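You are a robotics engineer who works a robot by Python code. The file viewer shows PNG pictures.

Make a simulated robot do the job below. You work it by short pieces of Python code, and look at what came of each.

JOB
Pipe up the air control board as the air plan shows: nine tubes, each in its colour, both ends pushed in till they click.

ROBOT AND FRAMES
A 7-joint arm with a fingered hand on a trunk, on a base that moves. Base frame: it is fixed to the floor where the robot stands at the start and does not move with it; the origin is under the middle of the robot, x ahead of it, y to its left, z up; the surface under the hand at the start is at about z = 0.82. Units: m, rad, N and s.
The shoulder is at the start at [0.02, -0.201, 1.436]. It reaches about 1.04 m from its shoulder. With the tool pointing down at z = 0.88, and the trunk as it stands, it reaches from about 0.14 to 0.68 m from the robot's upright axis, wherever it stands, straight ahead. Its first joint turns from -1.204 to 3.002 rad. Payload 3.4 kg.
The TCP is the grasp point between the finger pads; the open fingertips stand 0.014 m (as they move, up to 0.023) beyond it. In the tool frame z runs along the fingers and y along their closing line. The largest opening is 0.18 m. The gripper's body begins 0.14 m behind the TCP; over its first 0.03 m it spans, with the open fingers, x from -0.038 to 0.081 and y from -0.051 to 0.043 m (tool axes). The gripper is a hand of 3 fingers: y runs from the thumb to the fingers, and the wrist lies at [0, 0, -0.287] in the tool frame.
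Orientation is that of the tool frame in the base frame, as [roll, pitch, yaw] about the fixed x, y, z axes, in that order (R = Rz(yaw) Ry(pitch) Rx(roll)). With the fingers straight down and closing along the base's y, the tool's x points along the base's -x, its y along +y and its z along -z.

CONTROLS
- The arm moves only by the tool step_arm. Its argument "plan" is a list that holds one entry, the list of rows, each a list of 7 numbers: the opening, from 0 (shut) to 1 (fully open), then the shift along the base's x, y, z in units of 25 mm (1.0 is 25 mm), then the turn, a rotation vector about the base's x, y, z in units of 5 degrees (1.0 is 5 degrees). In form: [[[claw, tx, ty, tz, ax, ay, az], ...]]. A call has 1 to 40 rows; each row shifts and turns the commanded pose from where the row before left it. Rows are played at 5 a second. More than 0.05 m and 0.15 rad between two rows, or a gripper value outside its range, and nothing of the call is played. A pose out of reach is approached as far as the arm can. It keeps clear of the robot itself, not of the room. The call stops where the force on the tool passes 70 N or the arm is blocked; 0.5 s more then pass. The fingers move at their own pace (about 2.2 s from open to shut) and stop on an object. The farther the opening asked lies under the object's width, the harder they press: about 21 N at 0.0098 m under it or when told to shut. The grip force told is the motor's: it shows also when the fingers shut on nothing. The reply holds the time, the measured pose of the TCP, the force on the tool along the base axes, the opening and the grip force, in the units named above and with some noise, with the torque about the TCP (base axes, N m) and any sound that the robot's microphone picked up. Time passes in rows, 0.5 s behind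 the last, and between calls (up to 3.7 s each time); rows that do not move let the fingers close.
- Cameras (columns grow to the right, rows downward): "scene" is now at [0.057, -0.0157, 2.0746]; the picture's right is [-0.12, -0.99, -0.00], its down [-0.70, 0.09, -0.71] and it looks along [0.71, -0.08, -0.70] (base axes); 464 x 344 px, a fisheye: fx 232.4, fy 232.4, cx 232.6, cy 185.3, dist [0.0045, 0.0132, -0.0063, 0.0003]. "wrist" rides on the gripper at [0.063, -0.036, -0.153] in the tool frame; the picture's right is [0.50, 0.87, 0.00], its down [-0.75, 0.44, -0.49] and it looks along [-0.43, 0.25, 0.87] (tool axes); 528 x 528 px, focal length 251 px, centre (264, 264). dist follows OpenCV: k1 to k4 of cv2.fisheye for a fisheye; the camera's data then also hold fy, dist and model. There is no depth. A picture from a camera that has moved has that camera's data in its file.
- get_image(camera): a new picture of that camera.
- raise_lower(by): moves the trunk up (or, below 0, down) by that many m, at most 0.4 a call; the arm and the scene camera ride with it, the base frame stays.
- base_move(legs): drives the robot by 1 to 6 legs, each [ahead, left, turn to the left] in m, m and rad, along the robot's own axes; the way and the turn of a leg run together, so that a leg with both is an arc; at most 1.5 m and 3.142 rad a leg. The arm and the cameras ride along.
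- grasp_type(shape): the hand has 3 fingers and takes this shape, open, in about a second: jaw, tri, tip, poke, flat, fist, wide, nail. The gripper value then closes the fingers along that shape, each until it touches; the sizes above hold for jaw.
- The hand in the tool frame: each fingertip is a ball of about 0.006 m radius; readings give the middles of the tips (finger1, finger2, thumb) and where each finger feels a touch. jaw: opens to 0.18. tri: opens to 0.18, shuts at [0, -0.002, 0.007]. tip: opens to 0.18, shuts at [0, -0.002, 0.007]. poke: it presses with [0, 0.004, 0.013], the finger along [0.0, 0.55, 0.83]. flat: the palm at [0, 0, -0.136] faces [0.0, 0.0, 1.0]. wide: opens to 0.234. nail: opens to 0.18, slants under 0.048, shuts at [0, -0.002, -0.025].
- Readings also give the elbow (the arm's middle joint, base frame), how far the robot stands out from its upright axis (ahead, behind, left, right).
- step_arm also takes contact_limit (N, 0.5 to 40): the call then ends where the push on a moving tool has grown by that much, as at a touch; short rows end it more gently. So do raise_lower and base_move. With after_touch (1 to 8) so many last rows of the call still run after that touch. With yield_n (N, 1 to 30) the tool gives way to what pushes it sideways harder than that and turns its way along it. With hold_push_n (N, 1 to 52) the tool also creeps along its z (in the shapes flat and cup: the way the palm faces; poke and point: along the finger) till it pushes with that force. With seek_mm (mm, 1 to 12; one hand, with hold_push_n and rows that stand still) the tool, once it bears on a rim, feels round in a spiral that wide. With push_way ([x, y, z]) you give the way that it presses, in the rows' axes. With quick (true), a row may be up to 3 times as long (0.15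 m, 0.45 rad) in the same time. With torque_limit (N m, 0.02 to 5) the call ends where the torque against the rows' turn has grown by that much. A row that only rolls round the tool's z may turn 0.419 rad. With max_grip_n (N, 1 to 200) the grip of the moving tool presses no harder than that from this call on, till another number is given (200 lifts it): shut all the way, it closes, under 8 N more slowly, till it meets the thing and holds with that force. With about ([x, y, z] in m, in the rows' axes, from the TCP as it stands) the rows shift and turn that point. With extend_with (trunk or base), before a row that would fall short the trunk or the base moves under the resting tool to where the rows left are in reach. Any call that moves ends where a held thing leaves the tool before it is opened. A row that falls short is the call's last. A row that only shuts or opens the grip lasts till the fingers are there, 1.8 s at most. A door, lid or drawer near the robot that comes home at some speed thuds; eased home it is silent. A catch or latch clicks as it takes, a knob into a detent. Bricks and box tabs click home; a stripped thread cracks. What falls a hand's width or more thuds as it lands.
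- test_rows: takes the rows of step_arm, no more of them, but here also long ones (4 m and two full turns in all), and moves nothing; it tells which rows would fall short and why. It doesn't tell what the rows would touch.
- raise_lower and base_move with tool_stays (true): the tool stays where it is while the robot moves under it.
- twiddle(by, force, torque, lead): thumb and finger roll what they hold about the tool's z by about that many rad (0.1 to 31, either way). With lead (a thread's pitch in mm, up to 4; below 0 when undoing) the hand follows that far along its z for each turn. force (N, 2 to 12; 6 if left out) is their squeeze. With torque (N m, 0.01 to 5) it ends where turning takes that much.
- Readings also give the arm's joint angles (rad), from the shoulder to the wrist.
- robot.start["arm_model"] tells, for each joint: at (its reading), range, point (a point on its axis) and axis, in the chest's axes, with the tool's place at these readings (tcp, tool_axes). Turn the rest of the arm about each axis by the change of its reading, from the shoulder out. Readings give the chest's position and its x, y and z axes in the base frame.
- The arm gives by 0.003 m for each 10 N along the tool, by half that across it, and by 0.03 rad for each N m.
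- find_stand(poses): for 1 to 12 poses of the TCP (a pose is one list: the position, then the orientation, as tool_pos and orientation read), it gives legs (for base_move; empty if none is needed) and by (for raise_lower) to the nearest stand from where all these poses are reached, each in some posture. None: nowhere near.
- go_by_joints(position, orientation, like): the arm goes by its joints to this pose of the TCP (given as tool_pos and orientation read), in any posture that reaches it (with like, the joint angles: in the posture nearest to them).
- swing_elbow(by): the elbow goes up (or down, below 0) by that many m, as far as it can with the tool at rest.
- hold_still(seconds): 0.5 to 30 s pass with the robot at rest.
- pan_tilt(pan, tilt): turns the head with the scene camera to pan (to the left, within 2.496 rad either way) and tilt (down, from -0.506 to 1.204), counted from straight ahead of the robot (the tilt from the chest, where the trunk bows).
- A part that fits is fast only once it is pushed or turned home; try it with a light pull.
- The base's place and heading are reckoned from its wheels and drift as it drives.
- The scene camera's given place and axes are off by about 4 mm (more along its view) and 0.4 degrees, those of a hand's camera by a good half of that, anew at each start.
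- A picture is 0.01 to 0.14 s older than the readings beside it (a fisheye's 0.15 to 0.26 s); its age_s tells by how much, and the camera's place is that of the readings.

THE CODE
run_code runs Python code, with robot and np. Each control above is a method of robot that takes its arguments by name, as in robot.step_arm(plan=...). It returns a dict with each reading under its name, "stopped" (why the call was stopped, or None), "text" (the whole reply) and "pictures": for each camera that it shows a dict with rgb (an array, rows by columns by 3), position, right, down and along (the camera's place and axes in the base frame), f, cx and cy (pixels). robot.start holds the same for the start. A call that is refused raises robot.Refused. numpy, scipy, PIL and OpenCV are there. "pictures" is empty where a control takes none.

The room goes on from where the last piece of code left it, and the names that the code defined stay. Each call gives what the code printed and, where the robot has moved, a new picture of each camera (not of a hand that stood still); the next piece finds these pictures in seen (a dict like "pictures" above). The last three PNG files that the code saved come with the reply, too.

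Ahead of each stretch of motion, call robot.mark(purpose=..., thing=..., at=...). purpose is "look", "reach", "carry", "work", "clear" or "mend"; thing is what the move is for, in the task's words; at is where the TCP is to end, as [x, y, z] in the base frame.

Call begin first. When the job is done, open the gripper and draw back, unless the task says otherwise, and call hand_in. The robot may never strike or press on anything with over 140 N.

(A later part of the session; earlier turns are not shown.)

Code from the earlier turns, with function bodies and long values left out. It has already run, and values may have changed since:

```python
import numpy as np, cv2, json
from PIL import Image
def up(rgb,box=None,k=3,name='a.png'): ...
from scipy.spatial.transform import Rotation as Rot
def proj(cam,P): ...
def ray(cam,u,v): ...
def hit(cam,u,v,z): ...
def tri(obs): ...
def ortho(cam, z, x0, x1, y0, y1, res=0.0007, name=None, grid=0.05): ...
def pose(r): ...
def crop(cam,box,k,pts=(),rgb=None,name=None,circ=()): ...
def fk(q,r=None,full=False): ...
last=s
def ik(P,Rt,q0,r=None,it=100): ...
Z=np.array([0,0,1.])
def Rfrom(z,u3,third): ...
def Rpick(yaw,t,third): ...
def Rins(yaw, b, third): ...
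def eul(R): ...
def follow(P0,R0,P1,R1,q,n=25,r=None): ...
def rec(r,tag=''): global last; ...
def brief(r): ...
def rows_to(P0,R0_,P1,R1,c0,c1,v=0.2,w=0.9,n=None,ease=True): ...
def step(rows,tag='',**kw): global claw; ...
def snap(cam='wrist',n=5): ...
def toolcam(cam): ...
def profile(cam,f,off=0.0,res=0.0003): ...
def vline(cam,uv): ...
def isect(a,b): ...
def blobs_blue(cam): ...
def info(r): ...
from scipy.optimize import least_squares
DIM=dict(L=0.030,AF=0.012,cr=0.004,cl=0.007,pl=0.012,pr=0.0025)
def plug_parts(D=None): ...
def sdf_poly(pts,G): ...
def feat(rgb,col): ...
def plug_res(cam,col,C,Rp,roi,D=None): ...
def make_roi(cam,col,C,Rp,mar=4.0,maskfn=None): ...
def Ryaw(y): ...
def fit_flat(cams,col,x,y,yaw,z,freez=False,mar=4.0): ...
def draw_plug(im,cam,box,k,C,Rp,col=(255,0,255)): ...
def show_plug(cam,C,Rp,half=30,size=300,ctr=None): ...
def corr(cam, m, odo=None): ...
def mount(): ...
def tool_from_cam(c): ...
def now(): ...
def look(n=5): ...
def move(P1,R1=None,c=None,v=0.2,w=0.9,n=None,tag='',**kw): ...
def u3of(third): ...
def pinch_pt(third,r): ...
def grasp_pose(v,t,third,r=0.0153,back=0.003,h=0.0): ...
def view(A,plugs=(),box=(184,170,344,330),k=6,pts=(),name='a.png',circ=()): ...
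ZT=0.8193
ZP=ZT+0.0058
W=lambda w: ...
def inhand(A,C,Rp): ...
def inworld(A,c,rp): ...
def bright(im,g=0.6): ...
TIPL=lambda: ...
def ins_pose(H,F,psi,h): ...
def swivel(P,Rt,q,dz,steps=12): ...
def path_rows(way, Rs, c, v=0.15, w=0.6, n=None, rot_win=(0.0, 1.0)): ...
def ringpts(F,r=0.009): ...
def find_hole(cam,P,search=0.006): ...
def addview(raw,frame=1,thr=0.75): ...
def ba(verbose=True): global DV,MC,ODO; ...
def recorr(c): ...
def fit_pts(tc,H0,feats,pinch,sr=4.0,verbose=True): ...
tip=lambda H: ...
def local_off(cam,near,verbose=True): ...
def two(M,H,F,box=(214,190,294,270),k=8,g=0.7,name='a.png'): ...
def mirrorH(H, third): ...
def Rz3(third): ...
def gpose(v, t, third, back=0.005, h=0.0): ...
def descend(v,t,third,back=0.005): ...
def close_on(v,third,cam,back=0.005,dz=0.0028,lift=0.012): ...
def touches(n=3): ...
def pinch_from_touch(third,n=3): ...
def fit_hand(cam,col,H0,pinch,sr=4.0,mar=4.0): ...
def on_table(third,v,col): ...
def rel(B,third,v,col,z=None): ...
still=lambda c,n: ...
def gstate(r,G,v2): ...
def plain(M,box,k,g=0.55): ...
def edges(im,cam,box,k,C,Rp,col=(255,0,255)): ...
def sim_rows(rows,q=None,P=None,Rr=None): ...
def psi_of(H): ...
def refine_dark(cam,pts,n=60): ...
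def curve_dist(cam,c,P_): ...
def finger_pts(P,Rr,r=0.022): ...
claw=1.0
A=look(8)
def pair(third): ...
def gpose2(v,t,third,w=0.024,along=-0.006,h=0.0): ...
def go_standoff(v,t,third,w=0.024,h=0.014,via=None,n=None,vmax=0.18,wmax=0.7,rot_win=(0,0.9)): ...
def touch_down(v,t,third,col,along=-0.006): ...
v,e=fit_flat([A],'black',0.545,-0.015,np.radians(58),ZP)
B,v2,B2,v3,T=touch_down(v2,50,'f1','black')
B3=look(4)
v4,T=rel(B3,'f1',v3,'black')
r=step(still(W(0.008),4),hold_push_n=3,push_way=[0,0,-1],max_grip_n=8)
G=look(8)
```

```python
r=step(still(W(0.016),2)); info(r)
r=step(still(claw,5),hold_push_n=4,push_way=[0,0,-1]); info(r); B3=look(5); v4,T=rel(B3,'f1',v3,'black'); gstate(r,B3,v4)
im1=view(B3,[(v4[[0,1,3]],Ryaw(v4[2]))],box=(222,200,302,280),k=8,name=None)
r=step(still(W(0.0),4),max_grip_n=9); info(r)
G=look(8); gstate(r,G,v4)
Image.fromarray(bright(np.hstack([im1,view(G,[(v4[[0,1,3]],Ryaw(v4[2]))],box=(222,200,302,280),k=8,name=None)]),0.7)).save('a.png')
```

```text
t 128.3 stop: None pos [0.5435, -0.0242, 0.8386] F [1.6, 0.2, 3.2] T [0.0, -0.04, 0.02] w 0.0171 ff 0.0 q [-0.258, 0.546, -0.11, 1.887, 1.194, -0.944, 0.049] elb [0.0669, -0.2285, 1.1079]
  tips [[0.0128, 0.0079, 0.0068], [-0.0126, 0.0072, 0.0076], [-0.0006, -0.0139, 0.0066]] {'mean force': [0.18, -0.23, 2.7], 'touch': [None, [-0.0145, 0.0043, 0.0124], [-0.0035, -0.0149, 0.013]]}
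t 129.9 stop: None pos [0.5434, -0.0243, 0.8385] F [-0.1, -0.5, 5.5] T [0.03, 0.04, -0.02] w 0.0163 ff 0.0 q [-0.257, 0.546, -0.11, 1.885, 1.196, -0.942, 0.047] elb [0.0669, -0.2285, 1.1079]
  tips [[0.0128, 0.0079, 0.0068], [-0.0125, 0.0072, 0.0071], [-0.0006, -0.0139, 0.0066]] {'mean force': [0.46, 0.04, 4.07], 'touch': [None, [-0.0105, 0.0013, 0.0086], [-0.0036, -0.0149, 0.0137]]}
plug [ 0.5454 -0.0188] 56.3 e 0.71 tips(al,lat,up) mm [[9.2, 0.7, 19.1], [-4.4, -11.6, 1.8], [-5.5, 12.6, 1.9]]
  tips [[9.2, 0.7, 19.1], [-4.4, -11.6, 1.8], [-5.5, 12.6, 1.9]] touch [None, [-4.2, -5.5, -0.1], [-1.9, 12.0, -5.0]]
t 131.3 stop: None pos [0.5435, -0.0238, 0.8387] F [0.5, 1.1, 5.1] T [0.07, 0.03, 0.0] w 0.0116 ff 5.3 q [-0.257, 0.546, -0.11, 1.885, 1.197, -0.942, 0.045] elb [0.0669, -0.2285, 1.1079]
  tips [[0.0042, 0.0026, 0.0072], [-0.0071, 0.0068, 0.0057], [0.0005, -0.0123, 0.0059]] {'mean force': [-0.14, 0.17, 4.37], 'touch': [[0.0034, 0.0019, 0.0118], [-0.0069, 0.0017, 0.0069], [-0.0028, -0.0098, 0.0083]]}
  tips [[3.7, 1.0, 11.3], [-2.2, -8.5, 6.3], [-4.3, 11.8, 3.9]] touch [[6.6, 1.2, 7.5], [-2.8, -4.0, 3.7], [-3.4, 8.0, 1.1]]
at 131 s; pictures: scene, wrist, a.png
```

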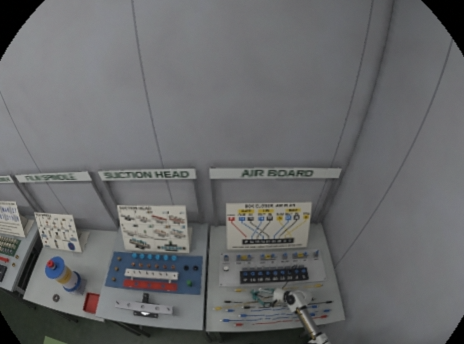

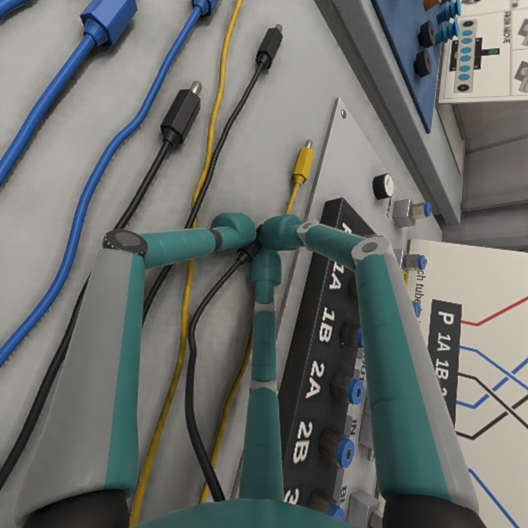

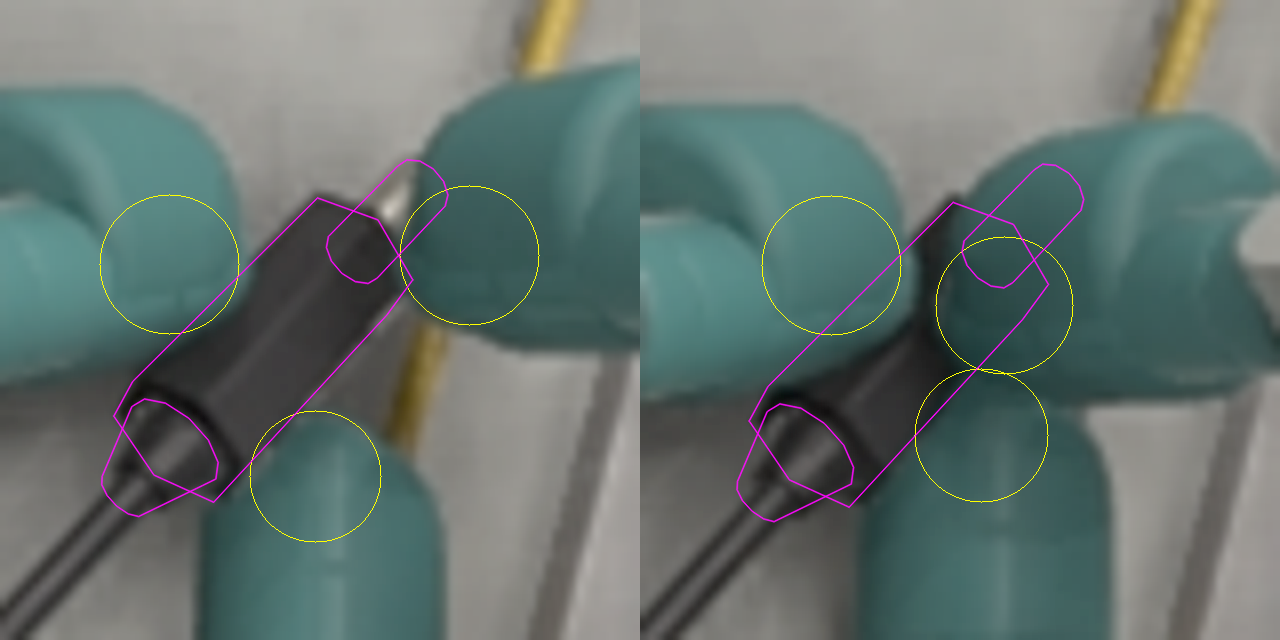

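```python
r=step(still(W(0.027),2),max_grip_n=200); info(r); B3=look(5); v4,T=rel(B3,'f1',v3,'black'); gstate(r,B3,v4)
k=-1/25
r=step([[W(0.020),0,0,0.5*k,0,0,0],[W(0.007),0,0,1.5*k,0,0,0]]+still(W(0.007),2)); info(r)
G=look(8); gstate(r,G,v4)
Image.fromarray(bright(np.hstack([view(B3,[(v4[[0,1,3]],Ryaw(v4[2]))],box=(222,200,302,280),k=8,name=None),view(G,[(v4[[0,1,3]],Ryaw(v4[2]))],box=(222,200,302,280),k=8,name=None)]),0.7)).save('a.png')
```

```text
t 133.7 stop: None pos [0.5434, -0.0243, 0.839] F [0.8, -0.6, 3.0] T [-0.02, 0.02, 0.0] w 0.0267 ff 0.0 q [-0.257, 0.548, -0.11, 1.89, 1.19, -0.946, 0.054] elb [0.0669, -0.2285, 1.1079]
  tips [[0.0169, 0.0105, 0.0065], [-0.0172, 0.0102, 0.0081], [-0.0005, -0.0192, 0.0068]] {'mean force': [0.47, -0.02, 2.81], 'touch': [None, [-0.0194, 0.007, 0.0154], [-0.0046, -0.0211, 0.0142]]}
plug [ 0.5465 -0.0184] 56.5 e 0.61 tips(al,lat,up) mm [[13.1, 0.2, 25.0], [-4.3, -16.8, 1.1], [-6.0, 16.9, 1.8]]
  tips [[13.1, 0.2, 25.0], [-4.3, -16.8, 1.1], [-6.0, 16.9, 1.8]] touch [None, [-1.0, -15.1, -6.2], [-3.2, 16.6, -6.4]]
t 135.5 stop: None pos [0.5442, -0.0254, 0.8373] F [-0.9, 0.4, 9.5] T [0.02, -0.03, -0.02] w 0.0153 ff 18.8 q [-0.255, 0.546, -0.113, 1.883, 1.19, -0.942, 0.052] elb [0.0669, -0.2285, 1.1079]
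  tips [[0.0013, 0.0025, 0.0026], [-0.0063, 0.0075, 0.0061], [0.0006, -0.0077, 0.0039]] {'mean force': [-0.76, -0.28, 8.08], 'touch': [[0.0011, 0.001, 0.0082], [-0.0068, 0.0044, 0.0112], [-0.0018, -0.0052, 0.006]]}
  tips [[-1.3, -1.7, 12.0], [-1.1, -9.9, 6.6], [-4.0, 6.7, 6.8]] touch [[2.4, -0.5, 7.7], [1.6, -7.4, 1.9], [-2.9, 3.4, 4.8]]
at 136 s; pictures: scene, wrist, a.png
```

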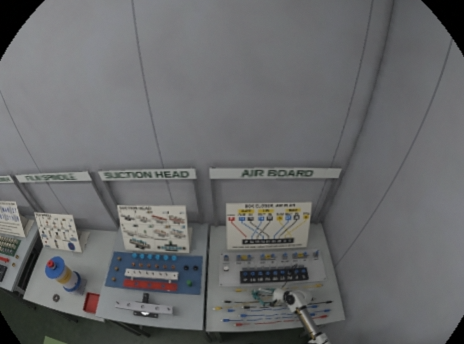

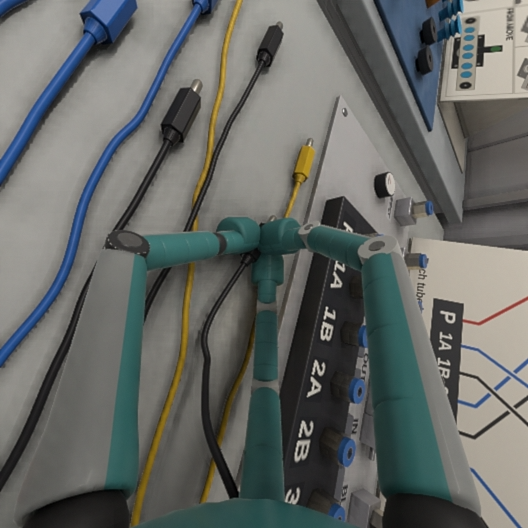

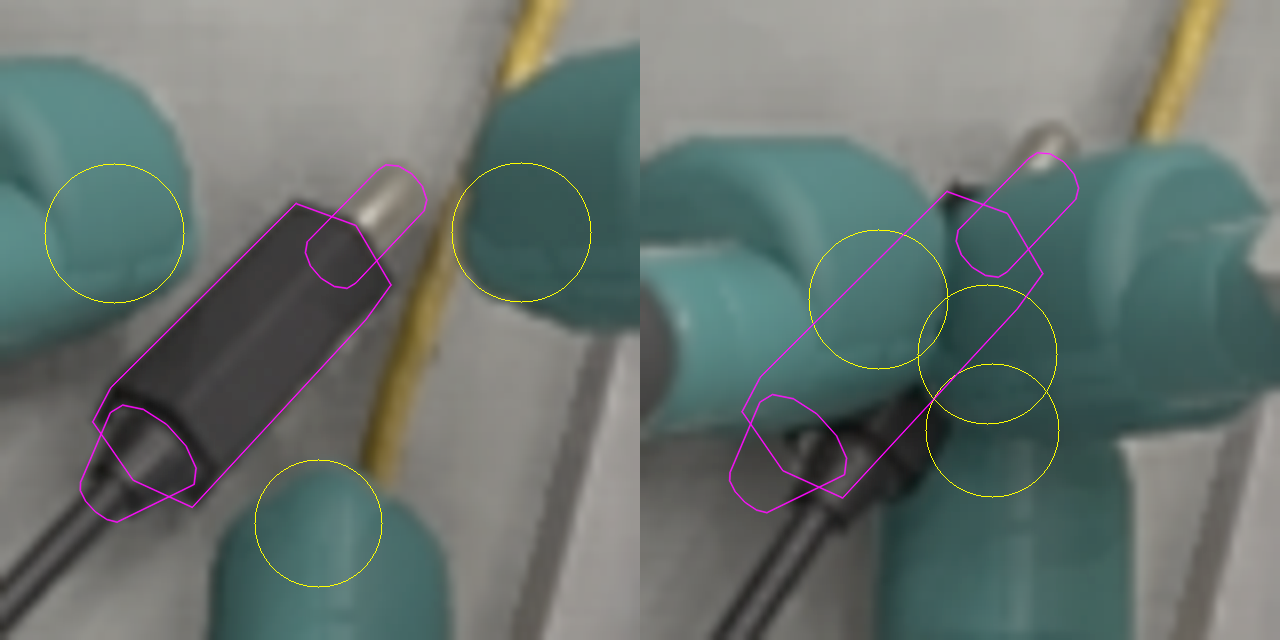

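```python
robot.mark(purpose='mend',thing='black tube, left end (grip again with the thumb on top)',at=now()[0].tolist())
r=step(still(W(0.03),2)+[[W(0.03),0,0,0.4,0,0,0]])
A=look(4); v,e=fit_flat([A],'black',0.546,-0.016,np.radians(66),ZP); print(v,np.degrees(v[2]),e)
Pg,Rg=gpose2(v,42,'th',0.032,h=0.016); P,Rr=now()
rows=path_rows([P,P+[0,0,0.07],Pg+[0,0,0.07],Pg],[Rr,Rg],W(0.032),v=0.15,w=0.7,rot_win=(0.1,0.85)); sim_rows(rows); print(robot.test_rows(plan=[rows])['text'][:60])
r=step(rows); info(r)
B=look(6); v2,T=rel(B,'th',v,'black'); view(B,[(v2[[0,1,3]],Ryaw(v2[2]))],box=(224,195,324,295),k=6);
```

```text
[ 0.54706503 -0.0192601   1.07168361  0.8251    ] 61.40294767322411 0.5327836296380252
min wall gap elbow 0.180 wrist 0.243 err 0.0002 min|q6| 0.95 end q [-0.14  0.2   0.12  1.93  0.87 -1.45  2.07] elb [ 0.09 -0.12  1.06]
every row is in reach
fingertips at the last pose, as now be
t 143.7 stop: None pos [0.5457, -0.0209, 0.8568] F [-0.2, -0.5, 0.3] T [0.01, -0.01, 0.02] w 0.03 ff 0.0 q [-0.154, 0.206, 0.115, 1.944, 0.874, -1.456, 2.07] elb [0.0918, -0.1163, 1.0565]
  tips [[0.0203, 0.0108, 0.0086], [-0.0192, 0.011, 0.0077], [-0.0001, -0.0221, 0.0076]] {}
plug [ 0.5512 -0.0251] 47.1 e 0.56 tips(al,lat,up) mm [[1.9, -13.2, 17.8], [-8.9, 24.8, 18.3], [19.6, 12.6, 40.6]]
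at 144 s; pictures: scene, wrist, a.png
```

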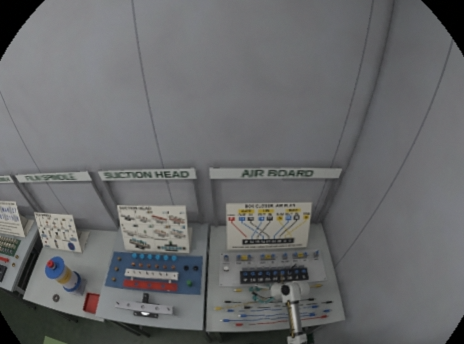

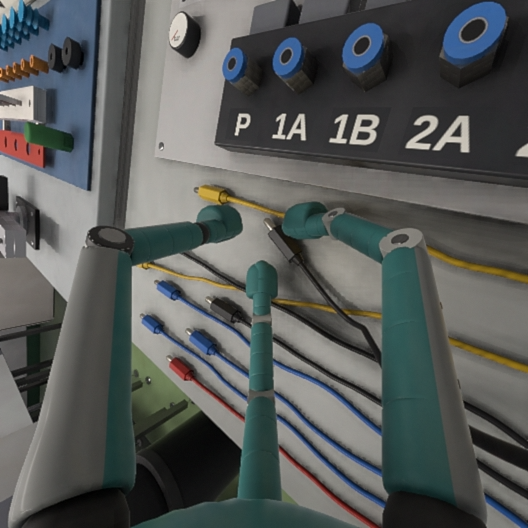

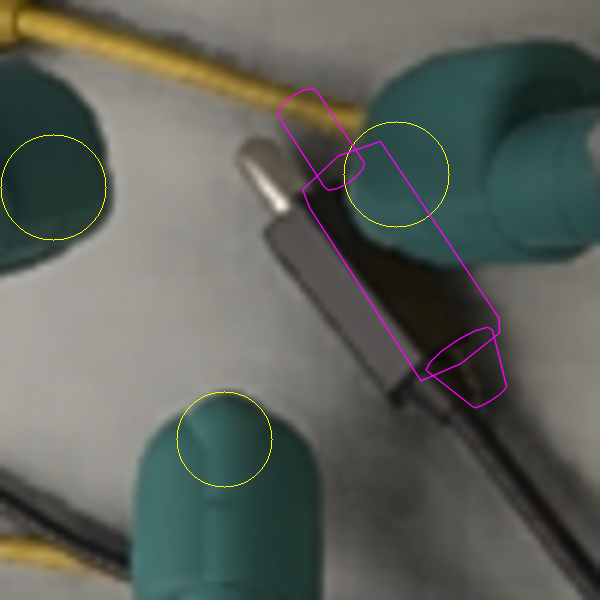

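```python
def tealmask(rgb):
    im=cv2.GaussianBlur(rgb.astype(np.float32),(0,0),0.6); r,g,b=im[...,0],im[...,1],im[...,2]; S=r+g+b+30
    m=(((g-r)/S>0.05)&((b-r)/S>0.035)&((b-g)/S<0.035)).astype(np.uint8)
    m=cv2.morphologyEx(m,cv2.MORPH_OPEN,np.ones((3,3),np.uint8)); return m
def sdf_quad(pts,G):
    e=np.roll(pts,-1,0)-pts; n=np.stack([e[:,1],-e[:,0]],1); n/=np.linalg.norm(n,axis=1)[:,None]+1e-9
    if ((pts.mean(0)-pts)*n).sum()>0: n=-n
    return (G@n.T-(pts*n).sum(1)).max(1)
sig=lambda d,s_=0.45: 1/(1+np.exp(np.clip(d/s_,-30,30)))
def roi2(cam,C,Rp,mar):
    pp=plug_parts(); pts=proj(cam,np.vstack([pp['body'],pp['pin'],pp['cone']])@Rp.T+C)
    lo=np.clip(pts.min(0)-mar-1,0,527).astype(int); hi=np.clip(pts.max(0)+mar+2,0,527).astype(int)
    yy,xx=np.mgrid[lo[1]:hi[1],lo[0]:hi[0]]; G=np.stack([xx+.5,yy+.5],-1).reshape(-1,2); k=sdf_poly(pts,G)<mar
    if 'teal' not in cam: cam['teal']=tealmask(cam['rgb'])
    t=cam['teal']; front=t.copy(); front[259:,236:290]=0; front=cv2.dilate(front,np.ones((3,3),np.uint8))
    back=np.zeros_like(t); back[255:,236:290]=t[255:,236:290]; back=cv2.GaussianBlur(cv2.dilate(back,np.ones((2,2),np.uint8)).astype(np.float32),(0,0),0.8)
    sl=(slice(lo[1],hi[1]),slice(lo[0],hi[0])); k&=front[sl].reshape(-1)==0
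    im=np.sqrt(cam['rgb'][sl].reshape(-1,3).astype(float)); Y=np.stack([im.mean(1),1.5*(im[:,0]-im[:,2]),1.5*(im[:,1]-0.5*im[:,0]-0.5*im[:,2])],1)
    return G[k],Y[k],back[sl].reshape(-1)[k]
def res2(cam,C,Rp,roi):
    G,Y,bk=roi; pp=plug_parts(); pb=pp['body']@Rp.T+C; uv=proj(cam,pb); cp=cam['position']
    db=sdf_poly(uv,G); mb=sig(db); mc=sig(np.minimum(sdf_poly(proj(cam,pp['cone']@Rp.T+C),G),sdf_poly(proj(cam,pp['tube'][:,:]@Rp.T+C),G))); mp=sig(sdf_poly(proj(cam,pp['pin']@Rp.T+C),G))
    cols=[]; tot=0
    for i in range(6):
        j=(i+1)%6; n=(pb[i]+pb[j]+pb[i+6]+pb[j+6])/4-C; w=n@(cp-pb[i])/np.linalg.norm(n)/np.linalg.norm(cp-pb[i])
        f=sig(sdf_quad(uv[[i,j,j+6,i+6]],G))*np.clip(w/0.15,0,1) if w>0 else np.zeros(len(G)); cols.append(f)
    obj=1-(1-mb)*(1-mc); pin=mp*(1-obj); bg=(1-obj)*(1-mp); ax=uv[6:].mean(0)-uv[:6].mean(0); ax/=np.linalg.norm(ax); rel_=G-uv.mean(0); sd=rel_@np.array([-ax[1],ax[0]]); side=sig(sd,3.0)
    sh=np.exp(-np.clip(db,0,None)/5)
    A_=np.stack([obj,pin,bg,bg*bk,bg*side,bg*(rel_@ax)/20,bg*sh*side*0.15,bg*sh*(1-side)*0.15,pin*sd/4]+cols,1)
    lam=np.diag([1e-3]*6+[0.3,0.3,1e-2]+[2.0]*6); co=np.linalg.solve(A_.T@A_+lam,A_.T@Y)
    return (A_@co-Y).ravel()
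def fit_flat(cams,col,x,y,yaw,z,freez=False,mar=5.0,wide=False):
    v=np.array([x,y,yaw],float); sc=np.array([1e-3,1e-3,0.05]); mk=lambda u:(np.array([u[0],u[1],z]),Ryaw(u[2]))
    if wide:
        rois=[roi2(c,*mk(v),mar+wide) for c in cams]; a=np.array([np.cos(yaw),np.sin(yaw)]); b=np.array([-a[1],a[0]]); st=wide*0.0007
        cand=[np.r_[v[:2]+a*i+b*j,yaw+k] for i in np.arange(-st,st+1e-6,0.003) for j in np.arange(-st,st+1e-6,0.002) for k in (-0.2,0,0.2)]
        v=min(cand,key=lambda u:sum((res2(c,*mk(u),ro)**2).sum() for c,ro in zip(cams,rois)))
    for it in range(2):
        rois=[roi2(c,*mk(v),mar) for c in cams]
        o=least_squares(lambda w: np.concatenate([res2(c,*mk(v+w*sc),ro) for c,ro in zip(cams,rois)]),np.zeros(3),max_nfev=30,loss='soft_l1',f_scale=0.7); v=v+o.x*sc
    return np.r_[v,z],float(np.sqrt(np.mean(o.fun**2)))
import time; t0=time.time(); v2,e=fit_flat([B],'black',*v[:3],ZP,wide=9); print(v2,np.degrees(v2[2]),e,time.time()-t0)
v2,T=rel(B,'th',v2,'black')
ims=[view(B,[(v2[[0,1,3]],Ryaw(v2[2]))],box=(234,200,324,290),k=5,name=None)]
for c in (B3,B2):
    vv,e=fit_flat([c],'black',*v4[:3],ZP,wide=6); print(vv,np.degrees(vv[2]),e); ims.append(view(c,[(vv[[0,1,3]],Ryaw(vv[2]))],box=(204,200,294,290),k=5,name=None))
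Image.fromarray(bright(np.hstack(ims),0.7)).save('a.png')
```

```text
[ 0.55034123 -0.02679343  0.78755617  0.8251    ] 45.123644803681536 0.8646800247027155 1.1341562271118164
plug [ 0.5504 -0.0268] 45.1 e 0.88 tips(al,lat,up) mm [[4.1, -12.6, 17.8], [-8.0, 25.0, 18.3], [20.9, 13.8, 40.6]]
[ 0.54658066 -0.01805392  0.98901882  0.8251    ] 56.66660433747276 0.5600950328187763
[ 0.54538638 -0.01800236  0.94411894  0.8251    ] 54.094030866784266 0.5657947251204114
at 144 s; pictures: a.png
```

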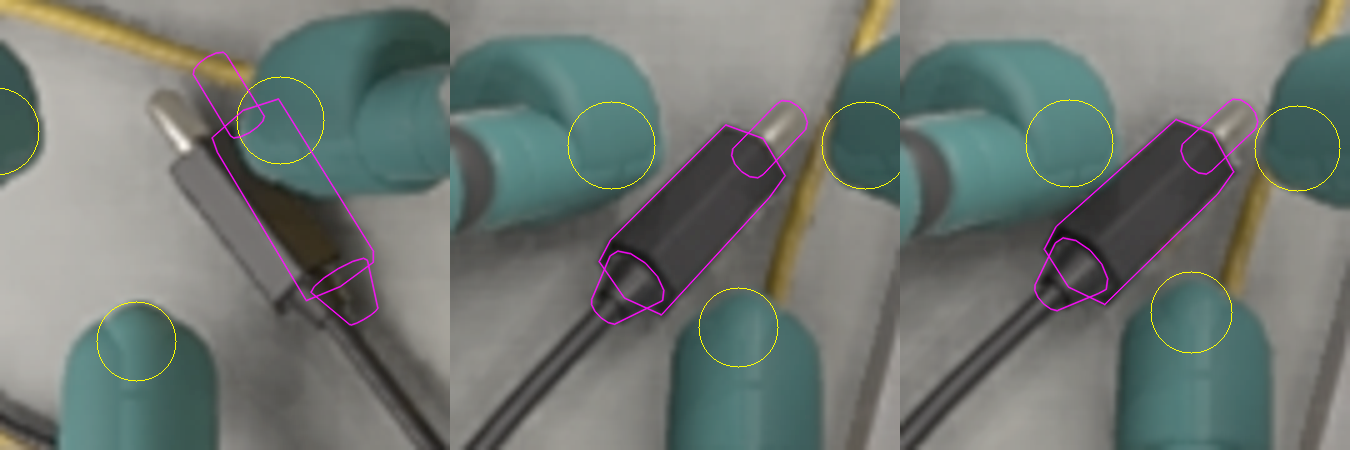

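```python
p1=hit(B,266.2,219.5,ZP); p2=hit(B,299,262.5,ZP); d=p1-p2; print(p1,p2,np.linalg.norm(d),np.degrees(np.arctan2(d[1],d[0])))
yw=np.arctan2(d[1],d[0]); c=p1-d/np.linalg.norm(d)*TIPL(); vm,e=fit_flat([B],'black',c[0],c[1],yw,ZP,mar=4); print(c,vm,np.degrees(vm[2]),e)
ro=roi2(B,c,Ryaw(yw),12); print([ (res2(B,u[[0,1,3]],Ryaw(u[2]),ro)**2).sum() for u in (vm,v2)])
im=bright(crop(B,(244,205,324,285),7),0.7); im2=edges(im.copy(),B,(244,205,324,285),7,vm[[0,1,3]],Ryaw(vm[2])); tm=cv2.resize(B['teal'][205:285,244:324]*255,(560,560),interpolation=0)
Image.fromarray(np.hstack([im,im2,np.dstack([tm]*3)[:,:280]])).save('a.png')
```

```text
[ 5.62402208e-01 -9.28337332e-05  8.25100000e-01] [ 0.5346714  -0.03539633  0.8251    ] 0.04489247674489355 51.850452018688706
[ 0.54640336 -0.02046062  0.8251    ] [ 0.54628054 -0.02073362  0.92797813  0.8251    ] 53.1692302579329 0.48817227016363307
[np.float64(5012.82911862529), np.float64(6113.48704211046)]
at 144 s; pictures: a.png
```

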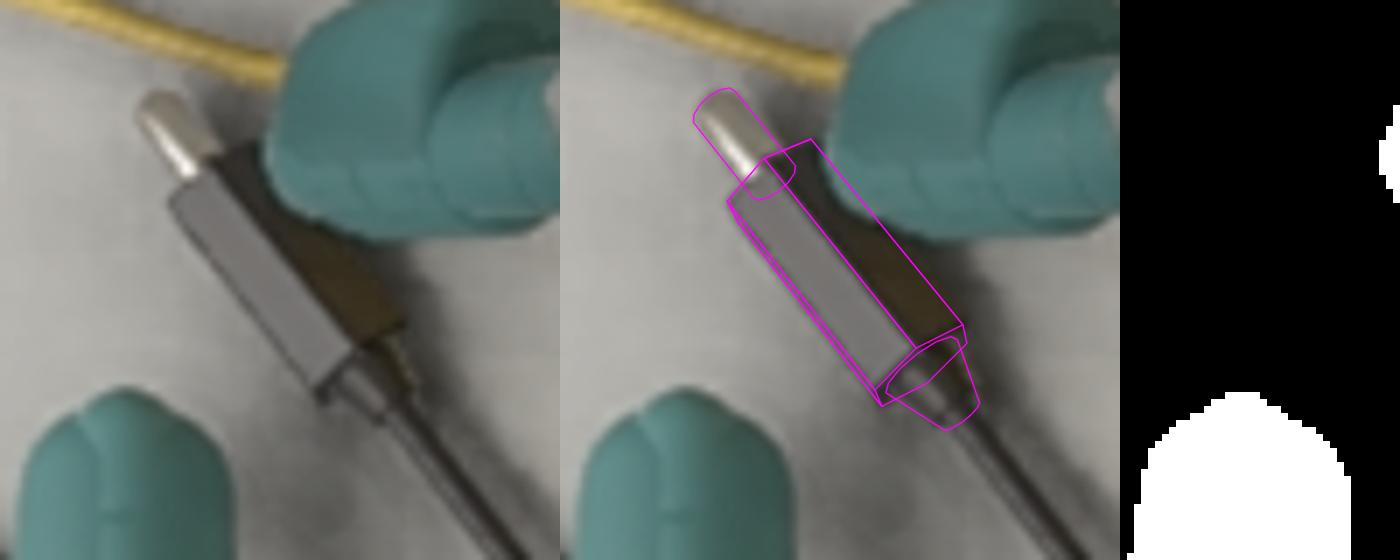

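```python
DIM.update(cr=0.0044,cl=0.0062)
def fit_multi(cam,col,v,z=None,span=0.004):
    z=ZP if z is None else z; a=np.array([np.cos(v[2]),np.sin(v[2])]); b=np.array([-a[1],a[0]]); out=[]
    for i,j,k in [(0,0,0),(0,1,0),(0,-1,0),(1,0,0),(-1,0,0),(0,0,1),(0,0,-1)]:
        p=v[:2]+a*i*span+b*j*span; u,e=fit_flat([cam],col,p[0],p[1],v[2]+k*0.2,z,mar=4); out.append((e,u))
    e,u=min(out,key=lambda x:x[0]); return u,e
def rel(B,third,v,col,z=None):
    Pt,Rt=B['tool']; tw=np.array([Pt+Rt@t for t in B['tips']])
    v2,e=fit_multi(B,col,np.array(v),z,0.003); a=np.array([np.cos(v2[2]),np.sin(v2[2]),0]); b=np.cross(Z,a); c=v2[[0,1,3]]
    T=np.array([[(t-c)@a,(t-c)@b,(t-c)[2]] for t in tw])
    print('plug',np.round(v2[:2],4),round(np.degrees(v2[2]),1),'e %.2f'%e,'tips(al,lat,up) mm',np.round(1000*T,1).tolist()); return v2,T
B,v2,B2,v3,T=touch_down(vm,42,'th','black',along=-0.008)
view(B2,[(v3[[0,1,3]],Ryaw(v3[2]))],box=(224,195,324,295),k=6);
```

```text
plug [ 0.5463 -0.0208] 53.1 e 0.49 tips(al,lat,up) mm [[-0.0, -19.9, 17.8], [-6.8, 19.0, 18.3], [20.3, 3.9, 40.6]]
t 146.4 stop: stopped in row 11: the force on the tool changed by as much as was asked; the commanded pose now lies on the row's line, as far along as the tool got pos [0.5414, -0.0261, 0.8407] F [-0.9, 1.0, 1.3] T [0.03, 0.02, -0.02] w 0.0307 ff 0.1 q [-0.215, 0.131, 0.136, 1.965, 0.768, -1.36, 2.138] elb [0.0683, -0.0874, 1.0575]
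  tips [[0.0185, 0.011, 0.0067], [-0.0188, 0.0105, 0.0082], [-0.0001, -0.0221, 0.0076]] {'touch': [[0.0183, 0.0142, 0.015], [-0.0168, 0.0148, 0.0151], None], 'stopped in row 11': "the force on the tool changed by as much as was asked; the commanded pose now lies on the row's line, as far along as the tool got"}
plug [ 0.5467 -0.0215] 53.9 e 0.48 tips(al,lat,up) mm [[-11.1, -17.8, 2.8], [-9.0, 19.5, 2.0], [14.5, 0.3, 24.3]]
at 146 s; pictures: scene, wrist, a.png
```

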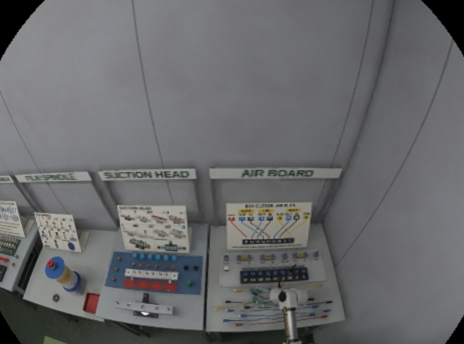

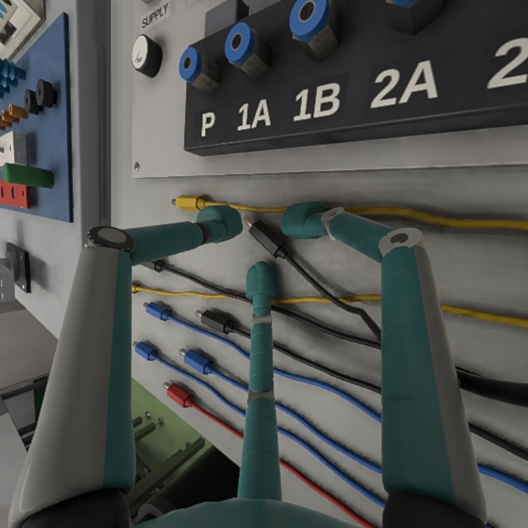

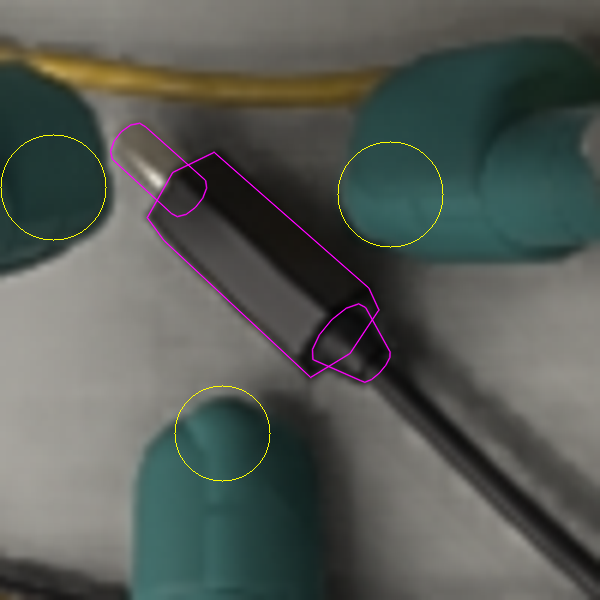

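```python
def close1(v3,T,third='th',along=-0.0075):
    a=np.array([np.cos(v3[2]),np.sin(v3[2]),0]); b=np.cross(Z,a); m=T[pair(third)].mean(0); sh=(-b*m[1]+a*(along-m[0]))/0.025; k=-1/25
    rows=[[W(0.027),*(sh/2+[0,0,1.0*k]),0,0,0],[W(0.020),*(sh/2+[0,0,1.2*k]),0,0,0],[W(0.007),0,0,0.4*k,0,0,0]]+still(W(0.007),2)
    r=step(rows,max_grip_n=200); info(r); G=look(6); gstate(r,G,v3); return r,G
r,G=close1(v3,T)
Image.fromarray(bright(np.hstack([view(G,[],box=(224,200,304,280),k=8,name=None),view(G,[(v3[[0,1,3]],Ryaw(v3[2]))],box=(224,200,304,280),k=8,name=None)]),0.7)).save('a.png')
```

```text
t 148.7 stop: None pos [0.5429, -0.0247, 0.8384] F [-0.1, -1.2, 3.5] T [0.02, -0.05, -0.01] w 0.0104 ff 10.0 q [-0.211, 0.127, 0.133, 1.957, 0.764, -1.354, 2.135] elb [0.0722, -0.0873, 1.0562]
  tips [[0.0085, 0.002, 0.006], [-0.0091, 0.0006, 0.0057], [-0.0004, -0.0023, 0.0034]] {'mean force': [-0.06, -0.46, 2.45], 'touch': [[0.0054, 0.0045, 0.0093], [-0.0061, 0.0038, 0.0094], [0.0011, -0.0001, 0.0073]]}
  tips [[-0.7, -7.1, 6.9], [0.5, 10.5, 8.1], [0.9, 1.8, 11.7]] touch [[-0.3, -4.0, 2.8], [0.5, 7.5, 3.2], [1.8, 0.3, 7.3]]
at 149 s; pictures: scene, wrist, a.png
```

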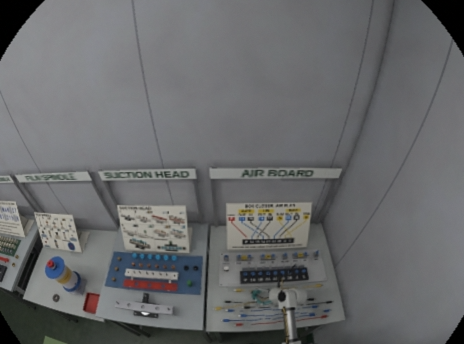

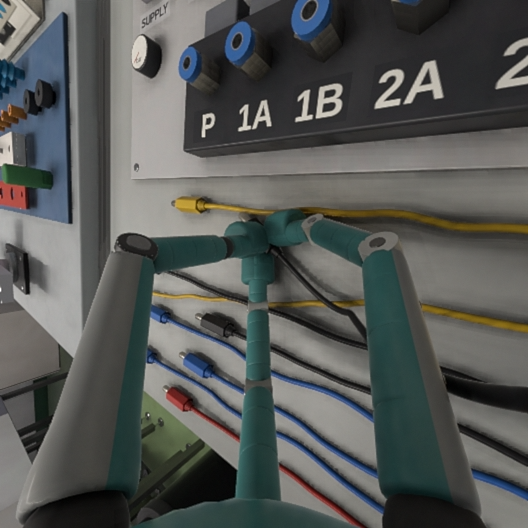

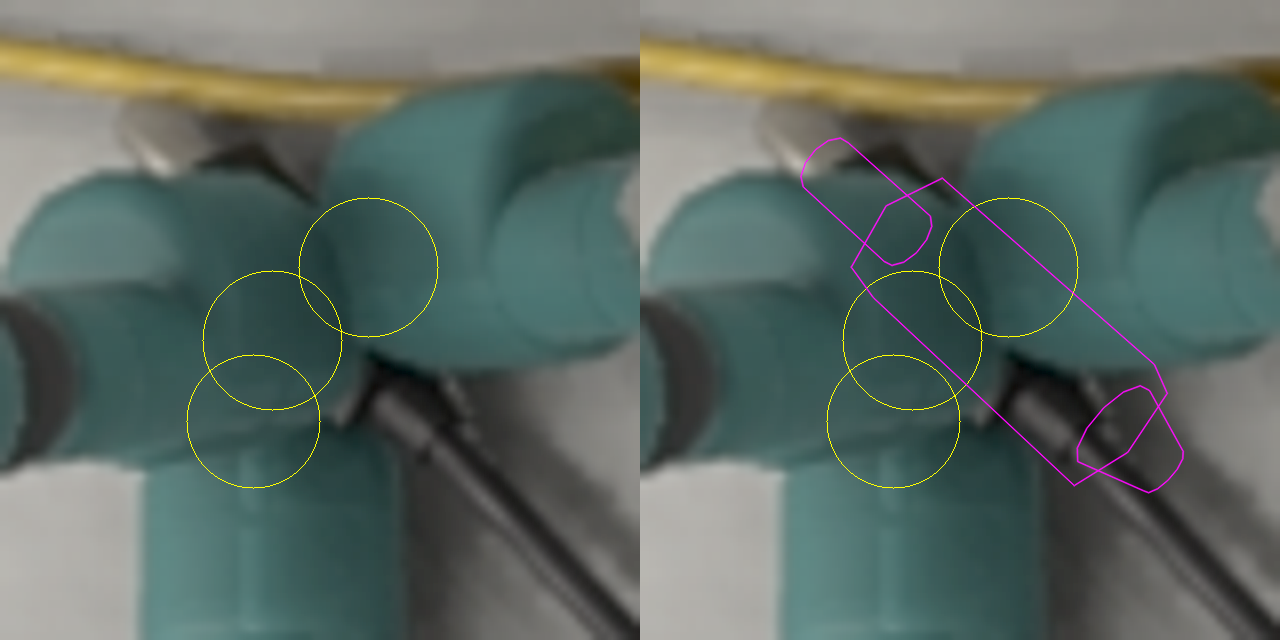

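```python
r=step(still(0.0,3)); info(r); G1=look(6); gstate(r,G1,v3)
r=step([[claw,0,0,0.004/0.025,0,0,0],[claw,0,0,0.006/0.025,0,0,0]]); info(r); G2=look(6)
Image.fromarray(bright(np.hstack([view(G1,[],box=(224,200,304,280),k=8,name=None),view(G2,[],box=(224,200,304,280),k=8,name=None)]),0.7)).save('a.png')
```

```text
t 149.4 stop: None pos [0.5429, -0.0246, 0.8385] F [-0.4, -0.1, 2.3] T [0.0, -0.02, 0.01] w 0.0098 ff 20.8 q [-0.211, 0.127, 0.133, 1.957, 0.764, -1.354, 2.136] elb [0.0722, -0.0873, 1.0562]
  tips [[0.0085, 0.002, 0.006], [-0.0091, 0.0006, 0.0057], [0.0002, -0.0007, 0.0021]] {'mean force': [-0.12, -0.52, 3.3], 'touch': [[0.0059, 0.0042, 0.0122], [-0.0055, 0.0037, 0.0122], [-0.0002, 0.0003, 0.008]]}
  tips [[-0.7, -7.1, 7.0], [0.5, 10.5, 8.2], [-1.1, 1.2, 11.7]] touch [[1.9, -4.5, 0.9], [2.5, 6.9, 1.3], [2.1, 1.6, 6.7]]
t 150.7 stop: stopped in row 2: the held thing left the tool; the commanded pose is now the measured one pos [0.543, -0.0235, 0.8463] F [-0.1, -0.4, -0.2] T [-0.02, 0.02, 0.03] w 0.0027 ff 20.9 q [-0.209, 0.129, 0.133, 1.977, 0.763, -1.372, 2.152] elb [0.0713, -0.0882, 1.0572]
  tips [[0.0065, -0.0068, 0.0038], [-0.0091, -0.0119, 0.0039], [0.0003, 0.0135, -0.0039]] {'touch': [[0.0048, -0.0082, 0.0077], [-0.0062, -0.0099, 0.0098], None], 'stopped in row 2': 'the held thing left the tool; the commanded pose is now the measured one'}
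at 151 s; pictures: scene, wrist, a.png
```

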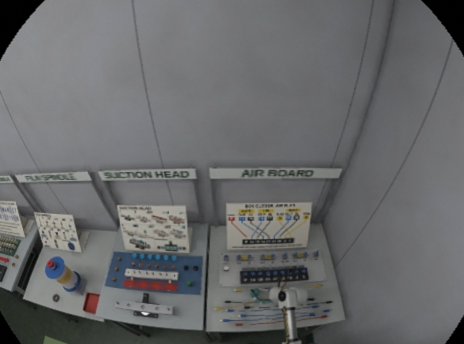

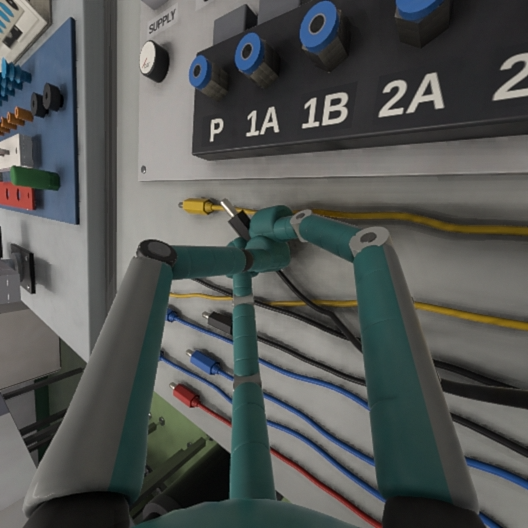

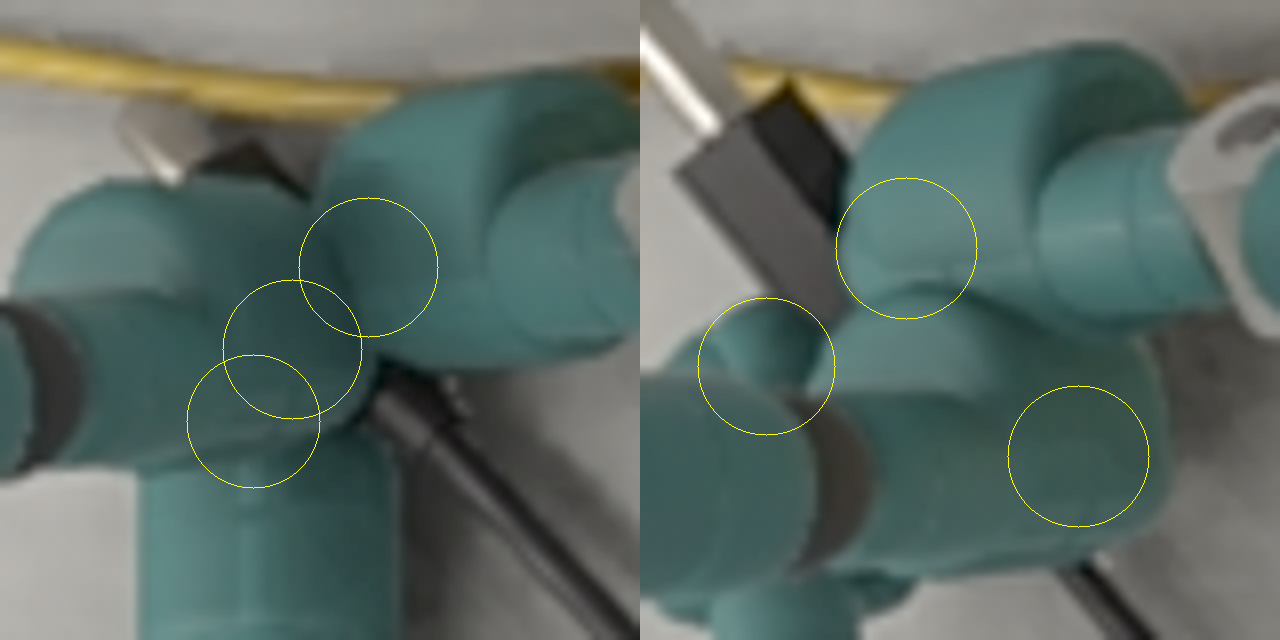

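```python
G2=look(12)
def fit_hand(cam,col,H0,pinch,sr=6.0,mar=4.0,st=0.004,verbose=True,sp=0.0007,sroll=15):
    tc=toolcam(cam); tc['teal']=tealmask(cam['rgb']); x=np.zeros(6); sc=np.array([1e-3]*3+[0.02]*3)
    mk=lambda x:(H0[0]+H0[1]@x[:3],H0[1]@Rot.from_rotvec(x[3:]).as_matrix())
    for it in range(3):
        roi=roi2(tc,*mk(x),mar)
        def fn(w):
            y=x+w*sc; c,R_=mk(y)
            return np.r_[res2(tc,c,R_,roi)*0.8,(R_.T@(pinch-c))[1:]/sp,y[:3]/st,y[3:]/np.radians([sroll,sr,sr])]
        o=least_squares(fn,np.zeros(6),max_nfev=30,loss='soft_l1',f_scale=0.8); x=x+o.x*sc
    Hn=mk(x); e=np.sqrt(np.mean(o.fun[:-8]**2))/0.8; ax=Hn[1][:,0]
    if verbose: print('shift',np.round(x[:3]*1000,1),'rot',np.round(np.degrees(x[3:]),1),'n',len(roi[0]),'e %.2f'%e,'pinch',np.round(1000*Hn[1].T@(pinch-Hn[0]),1),'axis',np.round(ax,3),'beta %.1f'%np.degrees(np.arccos(ax[2])),'tip',np.round(1000*tip(Hn),1))
    fit_hand.e=e; return Hn
tc=toolcam(G2); pinch=np.mean(last['touch'][:2],0); print(pinch,proj(tc,pinch))
Hs=[]
for beta in (30,45,60,75):
  for roll in (0,30):
    b_=np.radians(beta); ax=np.array([0.1,-np.sin(b_),np.cos(b_)]); ax/=np.linalg.norm(ax); top=np.array([0,-np.cos(b_),-np.sin(b_)]); top-=ax*(top@ax); top/=np.linalg.norm(top)
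    Rp=np.stack([ax,np.cross(top,ax),top],1)@Rot.from_euler('x',np.radians(roll)).as_matrix()
    Hn=fit_hand(G2,'black',(pinch+ax*0.011,Rp),pinch,sr=25,st=0.008,mar=5,sroll=30); Hs.append((fit_hand.e,Hn))
H=min(Hs,key=lambda x:x[0])[1]
box=(205,190,305,290); k=6.5
Image.fromarray(np.hstack([plain(G2,box,k,0.7),edges(plain(G2,box,k,0.7),G2,box,k,*inworld(G2,*H))])).save('a.png')
```

```text
[-0.0007  -0.00905  0.00875] [249.53646329 235.20938301]
shift [-9.2 -0.8  1. ] rot [ 13.  -41.8 -11.6] n 1006 e 1.07 pinch [-2.2  0.3  0.4] axis [ 0.332 -0.899  0.287] beta 73.3 tip [  8.9 -34.1  17.2]
shift [-9.2 -0.2  1.3] rot [-15.5 -43.6  -0.4] n 1005 e 1.07 pinch [-2.2  0.3  0.4] axis [ 0.333 -0.899  0.284] beta 73.5 tip [  8.9 -34.1  17.1]
shift [-8.9 -0.8  0.5] rot [  9.9 -27.8 -12.8] n 1008 e 1.08 pinch [-2.2  0.3  0.4] axis [ 0.336 -0.9    0.277] beta 73.9 tip [  9.  -34.1  16.9]
shift [-8.9 -0.4  0.8] rot [-19.4 -30.2  -5.1] n 1008 e 1.08 pinch [-2.2  0.3  0.4] axis [ 0.336 -0.9    0.277] beta 73.9 tip [  9.  -34.1  16.9]
shift [-16.6  -8.   16.3] rot [ 12.5 -10.5  -3.7] n 1272 e 1.25 pinch [  2.    4.4 -18.3] axis [ 0.18  -0.925  0.334] beta 70.5 tip [ 11.4 -35.6   0.1]
shift [-16.5   1.2  17.7] rot [-17.8  -9.6  -0.9] n 1304 e 1.26 pinch [  2.4   4.5 -17.9] axis [ 0.172 -0.918  0.357] beta 69.1 tip [ 11.  -35.4   1.1]
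shift [ -9.8 -19.2  67.4] rot [104.3  24.8 -30.1] n 2312 e 1.18 pinch [ 36.9 -59.6  -0.3] axis [ 0.05 -0.66  0.75] beta 41.4 tip [ 19.8 -42.9 -37.1]
shift [-7.4 19.1 62.6] rot [ 68.   12.  -38.7] n 2321 e 1.16 pinch [ 35.  -55.1  -5.9] axis [ 0.158 -0.591  0.791] beta 37.7 tip [ 18.4 -42.9 -31.8]
at 151 s; pictures: a.png
```

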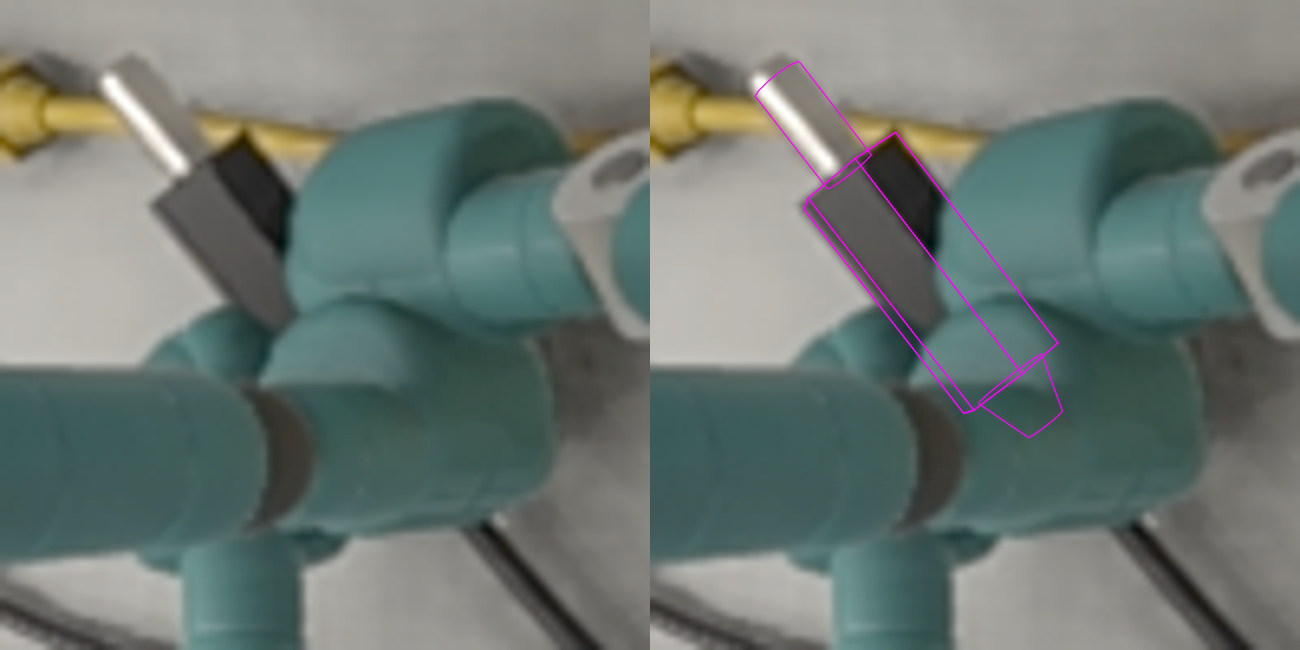

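```python
C,Rp=inworld(G2,*H); print(C,Rp[:,0])
P,Rr=now(); R1=Ryaw(np.radians(25))@Rr
r=step(path_rows([P,P+[-0.012,0.0,0.0]],[Rr,R1],claw,v=0.05,w=0.4)); info(r)
r=step([[claw,0,0,-0.002/0.025,0,0,0]]*4,contact_limit=2); info(r)
r=step(still(W(0.035),3)); P,Rr=now()
R1=Rpick(np.radians(75),34,'th'); T1=np.array([0.53,-0.04,0.925])
rows=path_rows([P,P+[0,0,0.05],T1],[Rr,R1],W(0.08),v=0.12,w=0.6); r=step(rows)
r=rec(robot.grasp_type(shape='nail')); claw=1.0
A=look(8); ortho(A,ZP,0.44,0.64,-0.17,0.13,0.0003,'a.png');
```

```text
[ 0.55385784 -0.01079987  0.84636872] [0.78586076 0.48380029 0.38517548]
t 152.8 stop: None pos [0.5337, -0.0238, 0.8466] F [-0.4, 0.7, -0.7] T [0.0, -0.04, 0.02] w 0.0017 ff 21.0 q [-0.063, 0.312, 0.061, 1.817, 1.026, -1.564, 1.871] elb [0.1281, -0.1537, 1.066]
  tips [[0.0065, -0.0072, 0.0034], [-0.0091, -0.0119, 0.0039], [0.0004, 0.0147, -0.004]] {'touch': [[0.0051, -0.008, 0.0066], [-0.0064, -0.0114, 0.0097], None]}
t 154.0 stop: None pos [0.5336, -0.0237, 0.8376] F [0.3, -0.4, -0.7] T [-0.02, 0.01, 0.02] w 0.0017 ff 20.9 q [-0.063, 0.309, 0.056, 1.794, 1.021, -1.55, 1.857] elb [0.1277, -0.1503, 1.0657]
  tips [[0.0065, -0.0072, 0.0034], [-0.0091, -0.0119, 0.0039], [0.0004, 0.0147, -0.004]] {'touch': [[0.0045, -0.0079, 0.0072], [-0.0061, -0.0109, 0.0097], None]}
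at 158 s; pictures: scene, wrist, a.png
```

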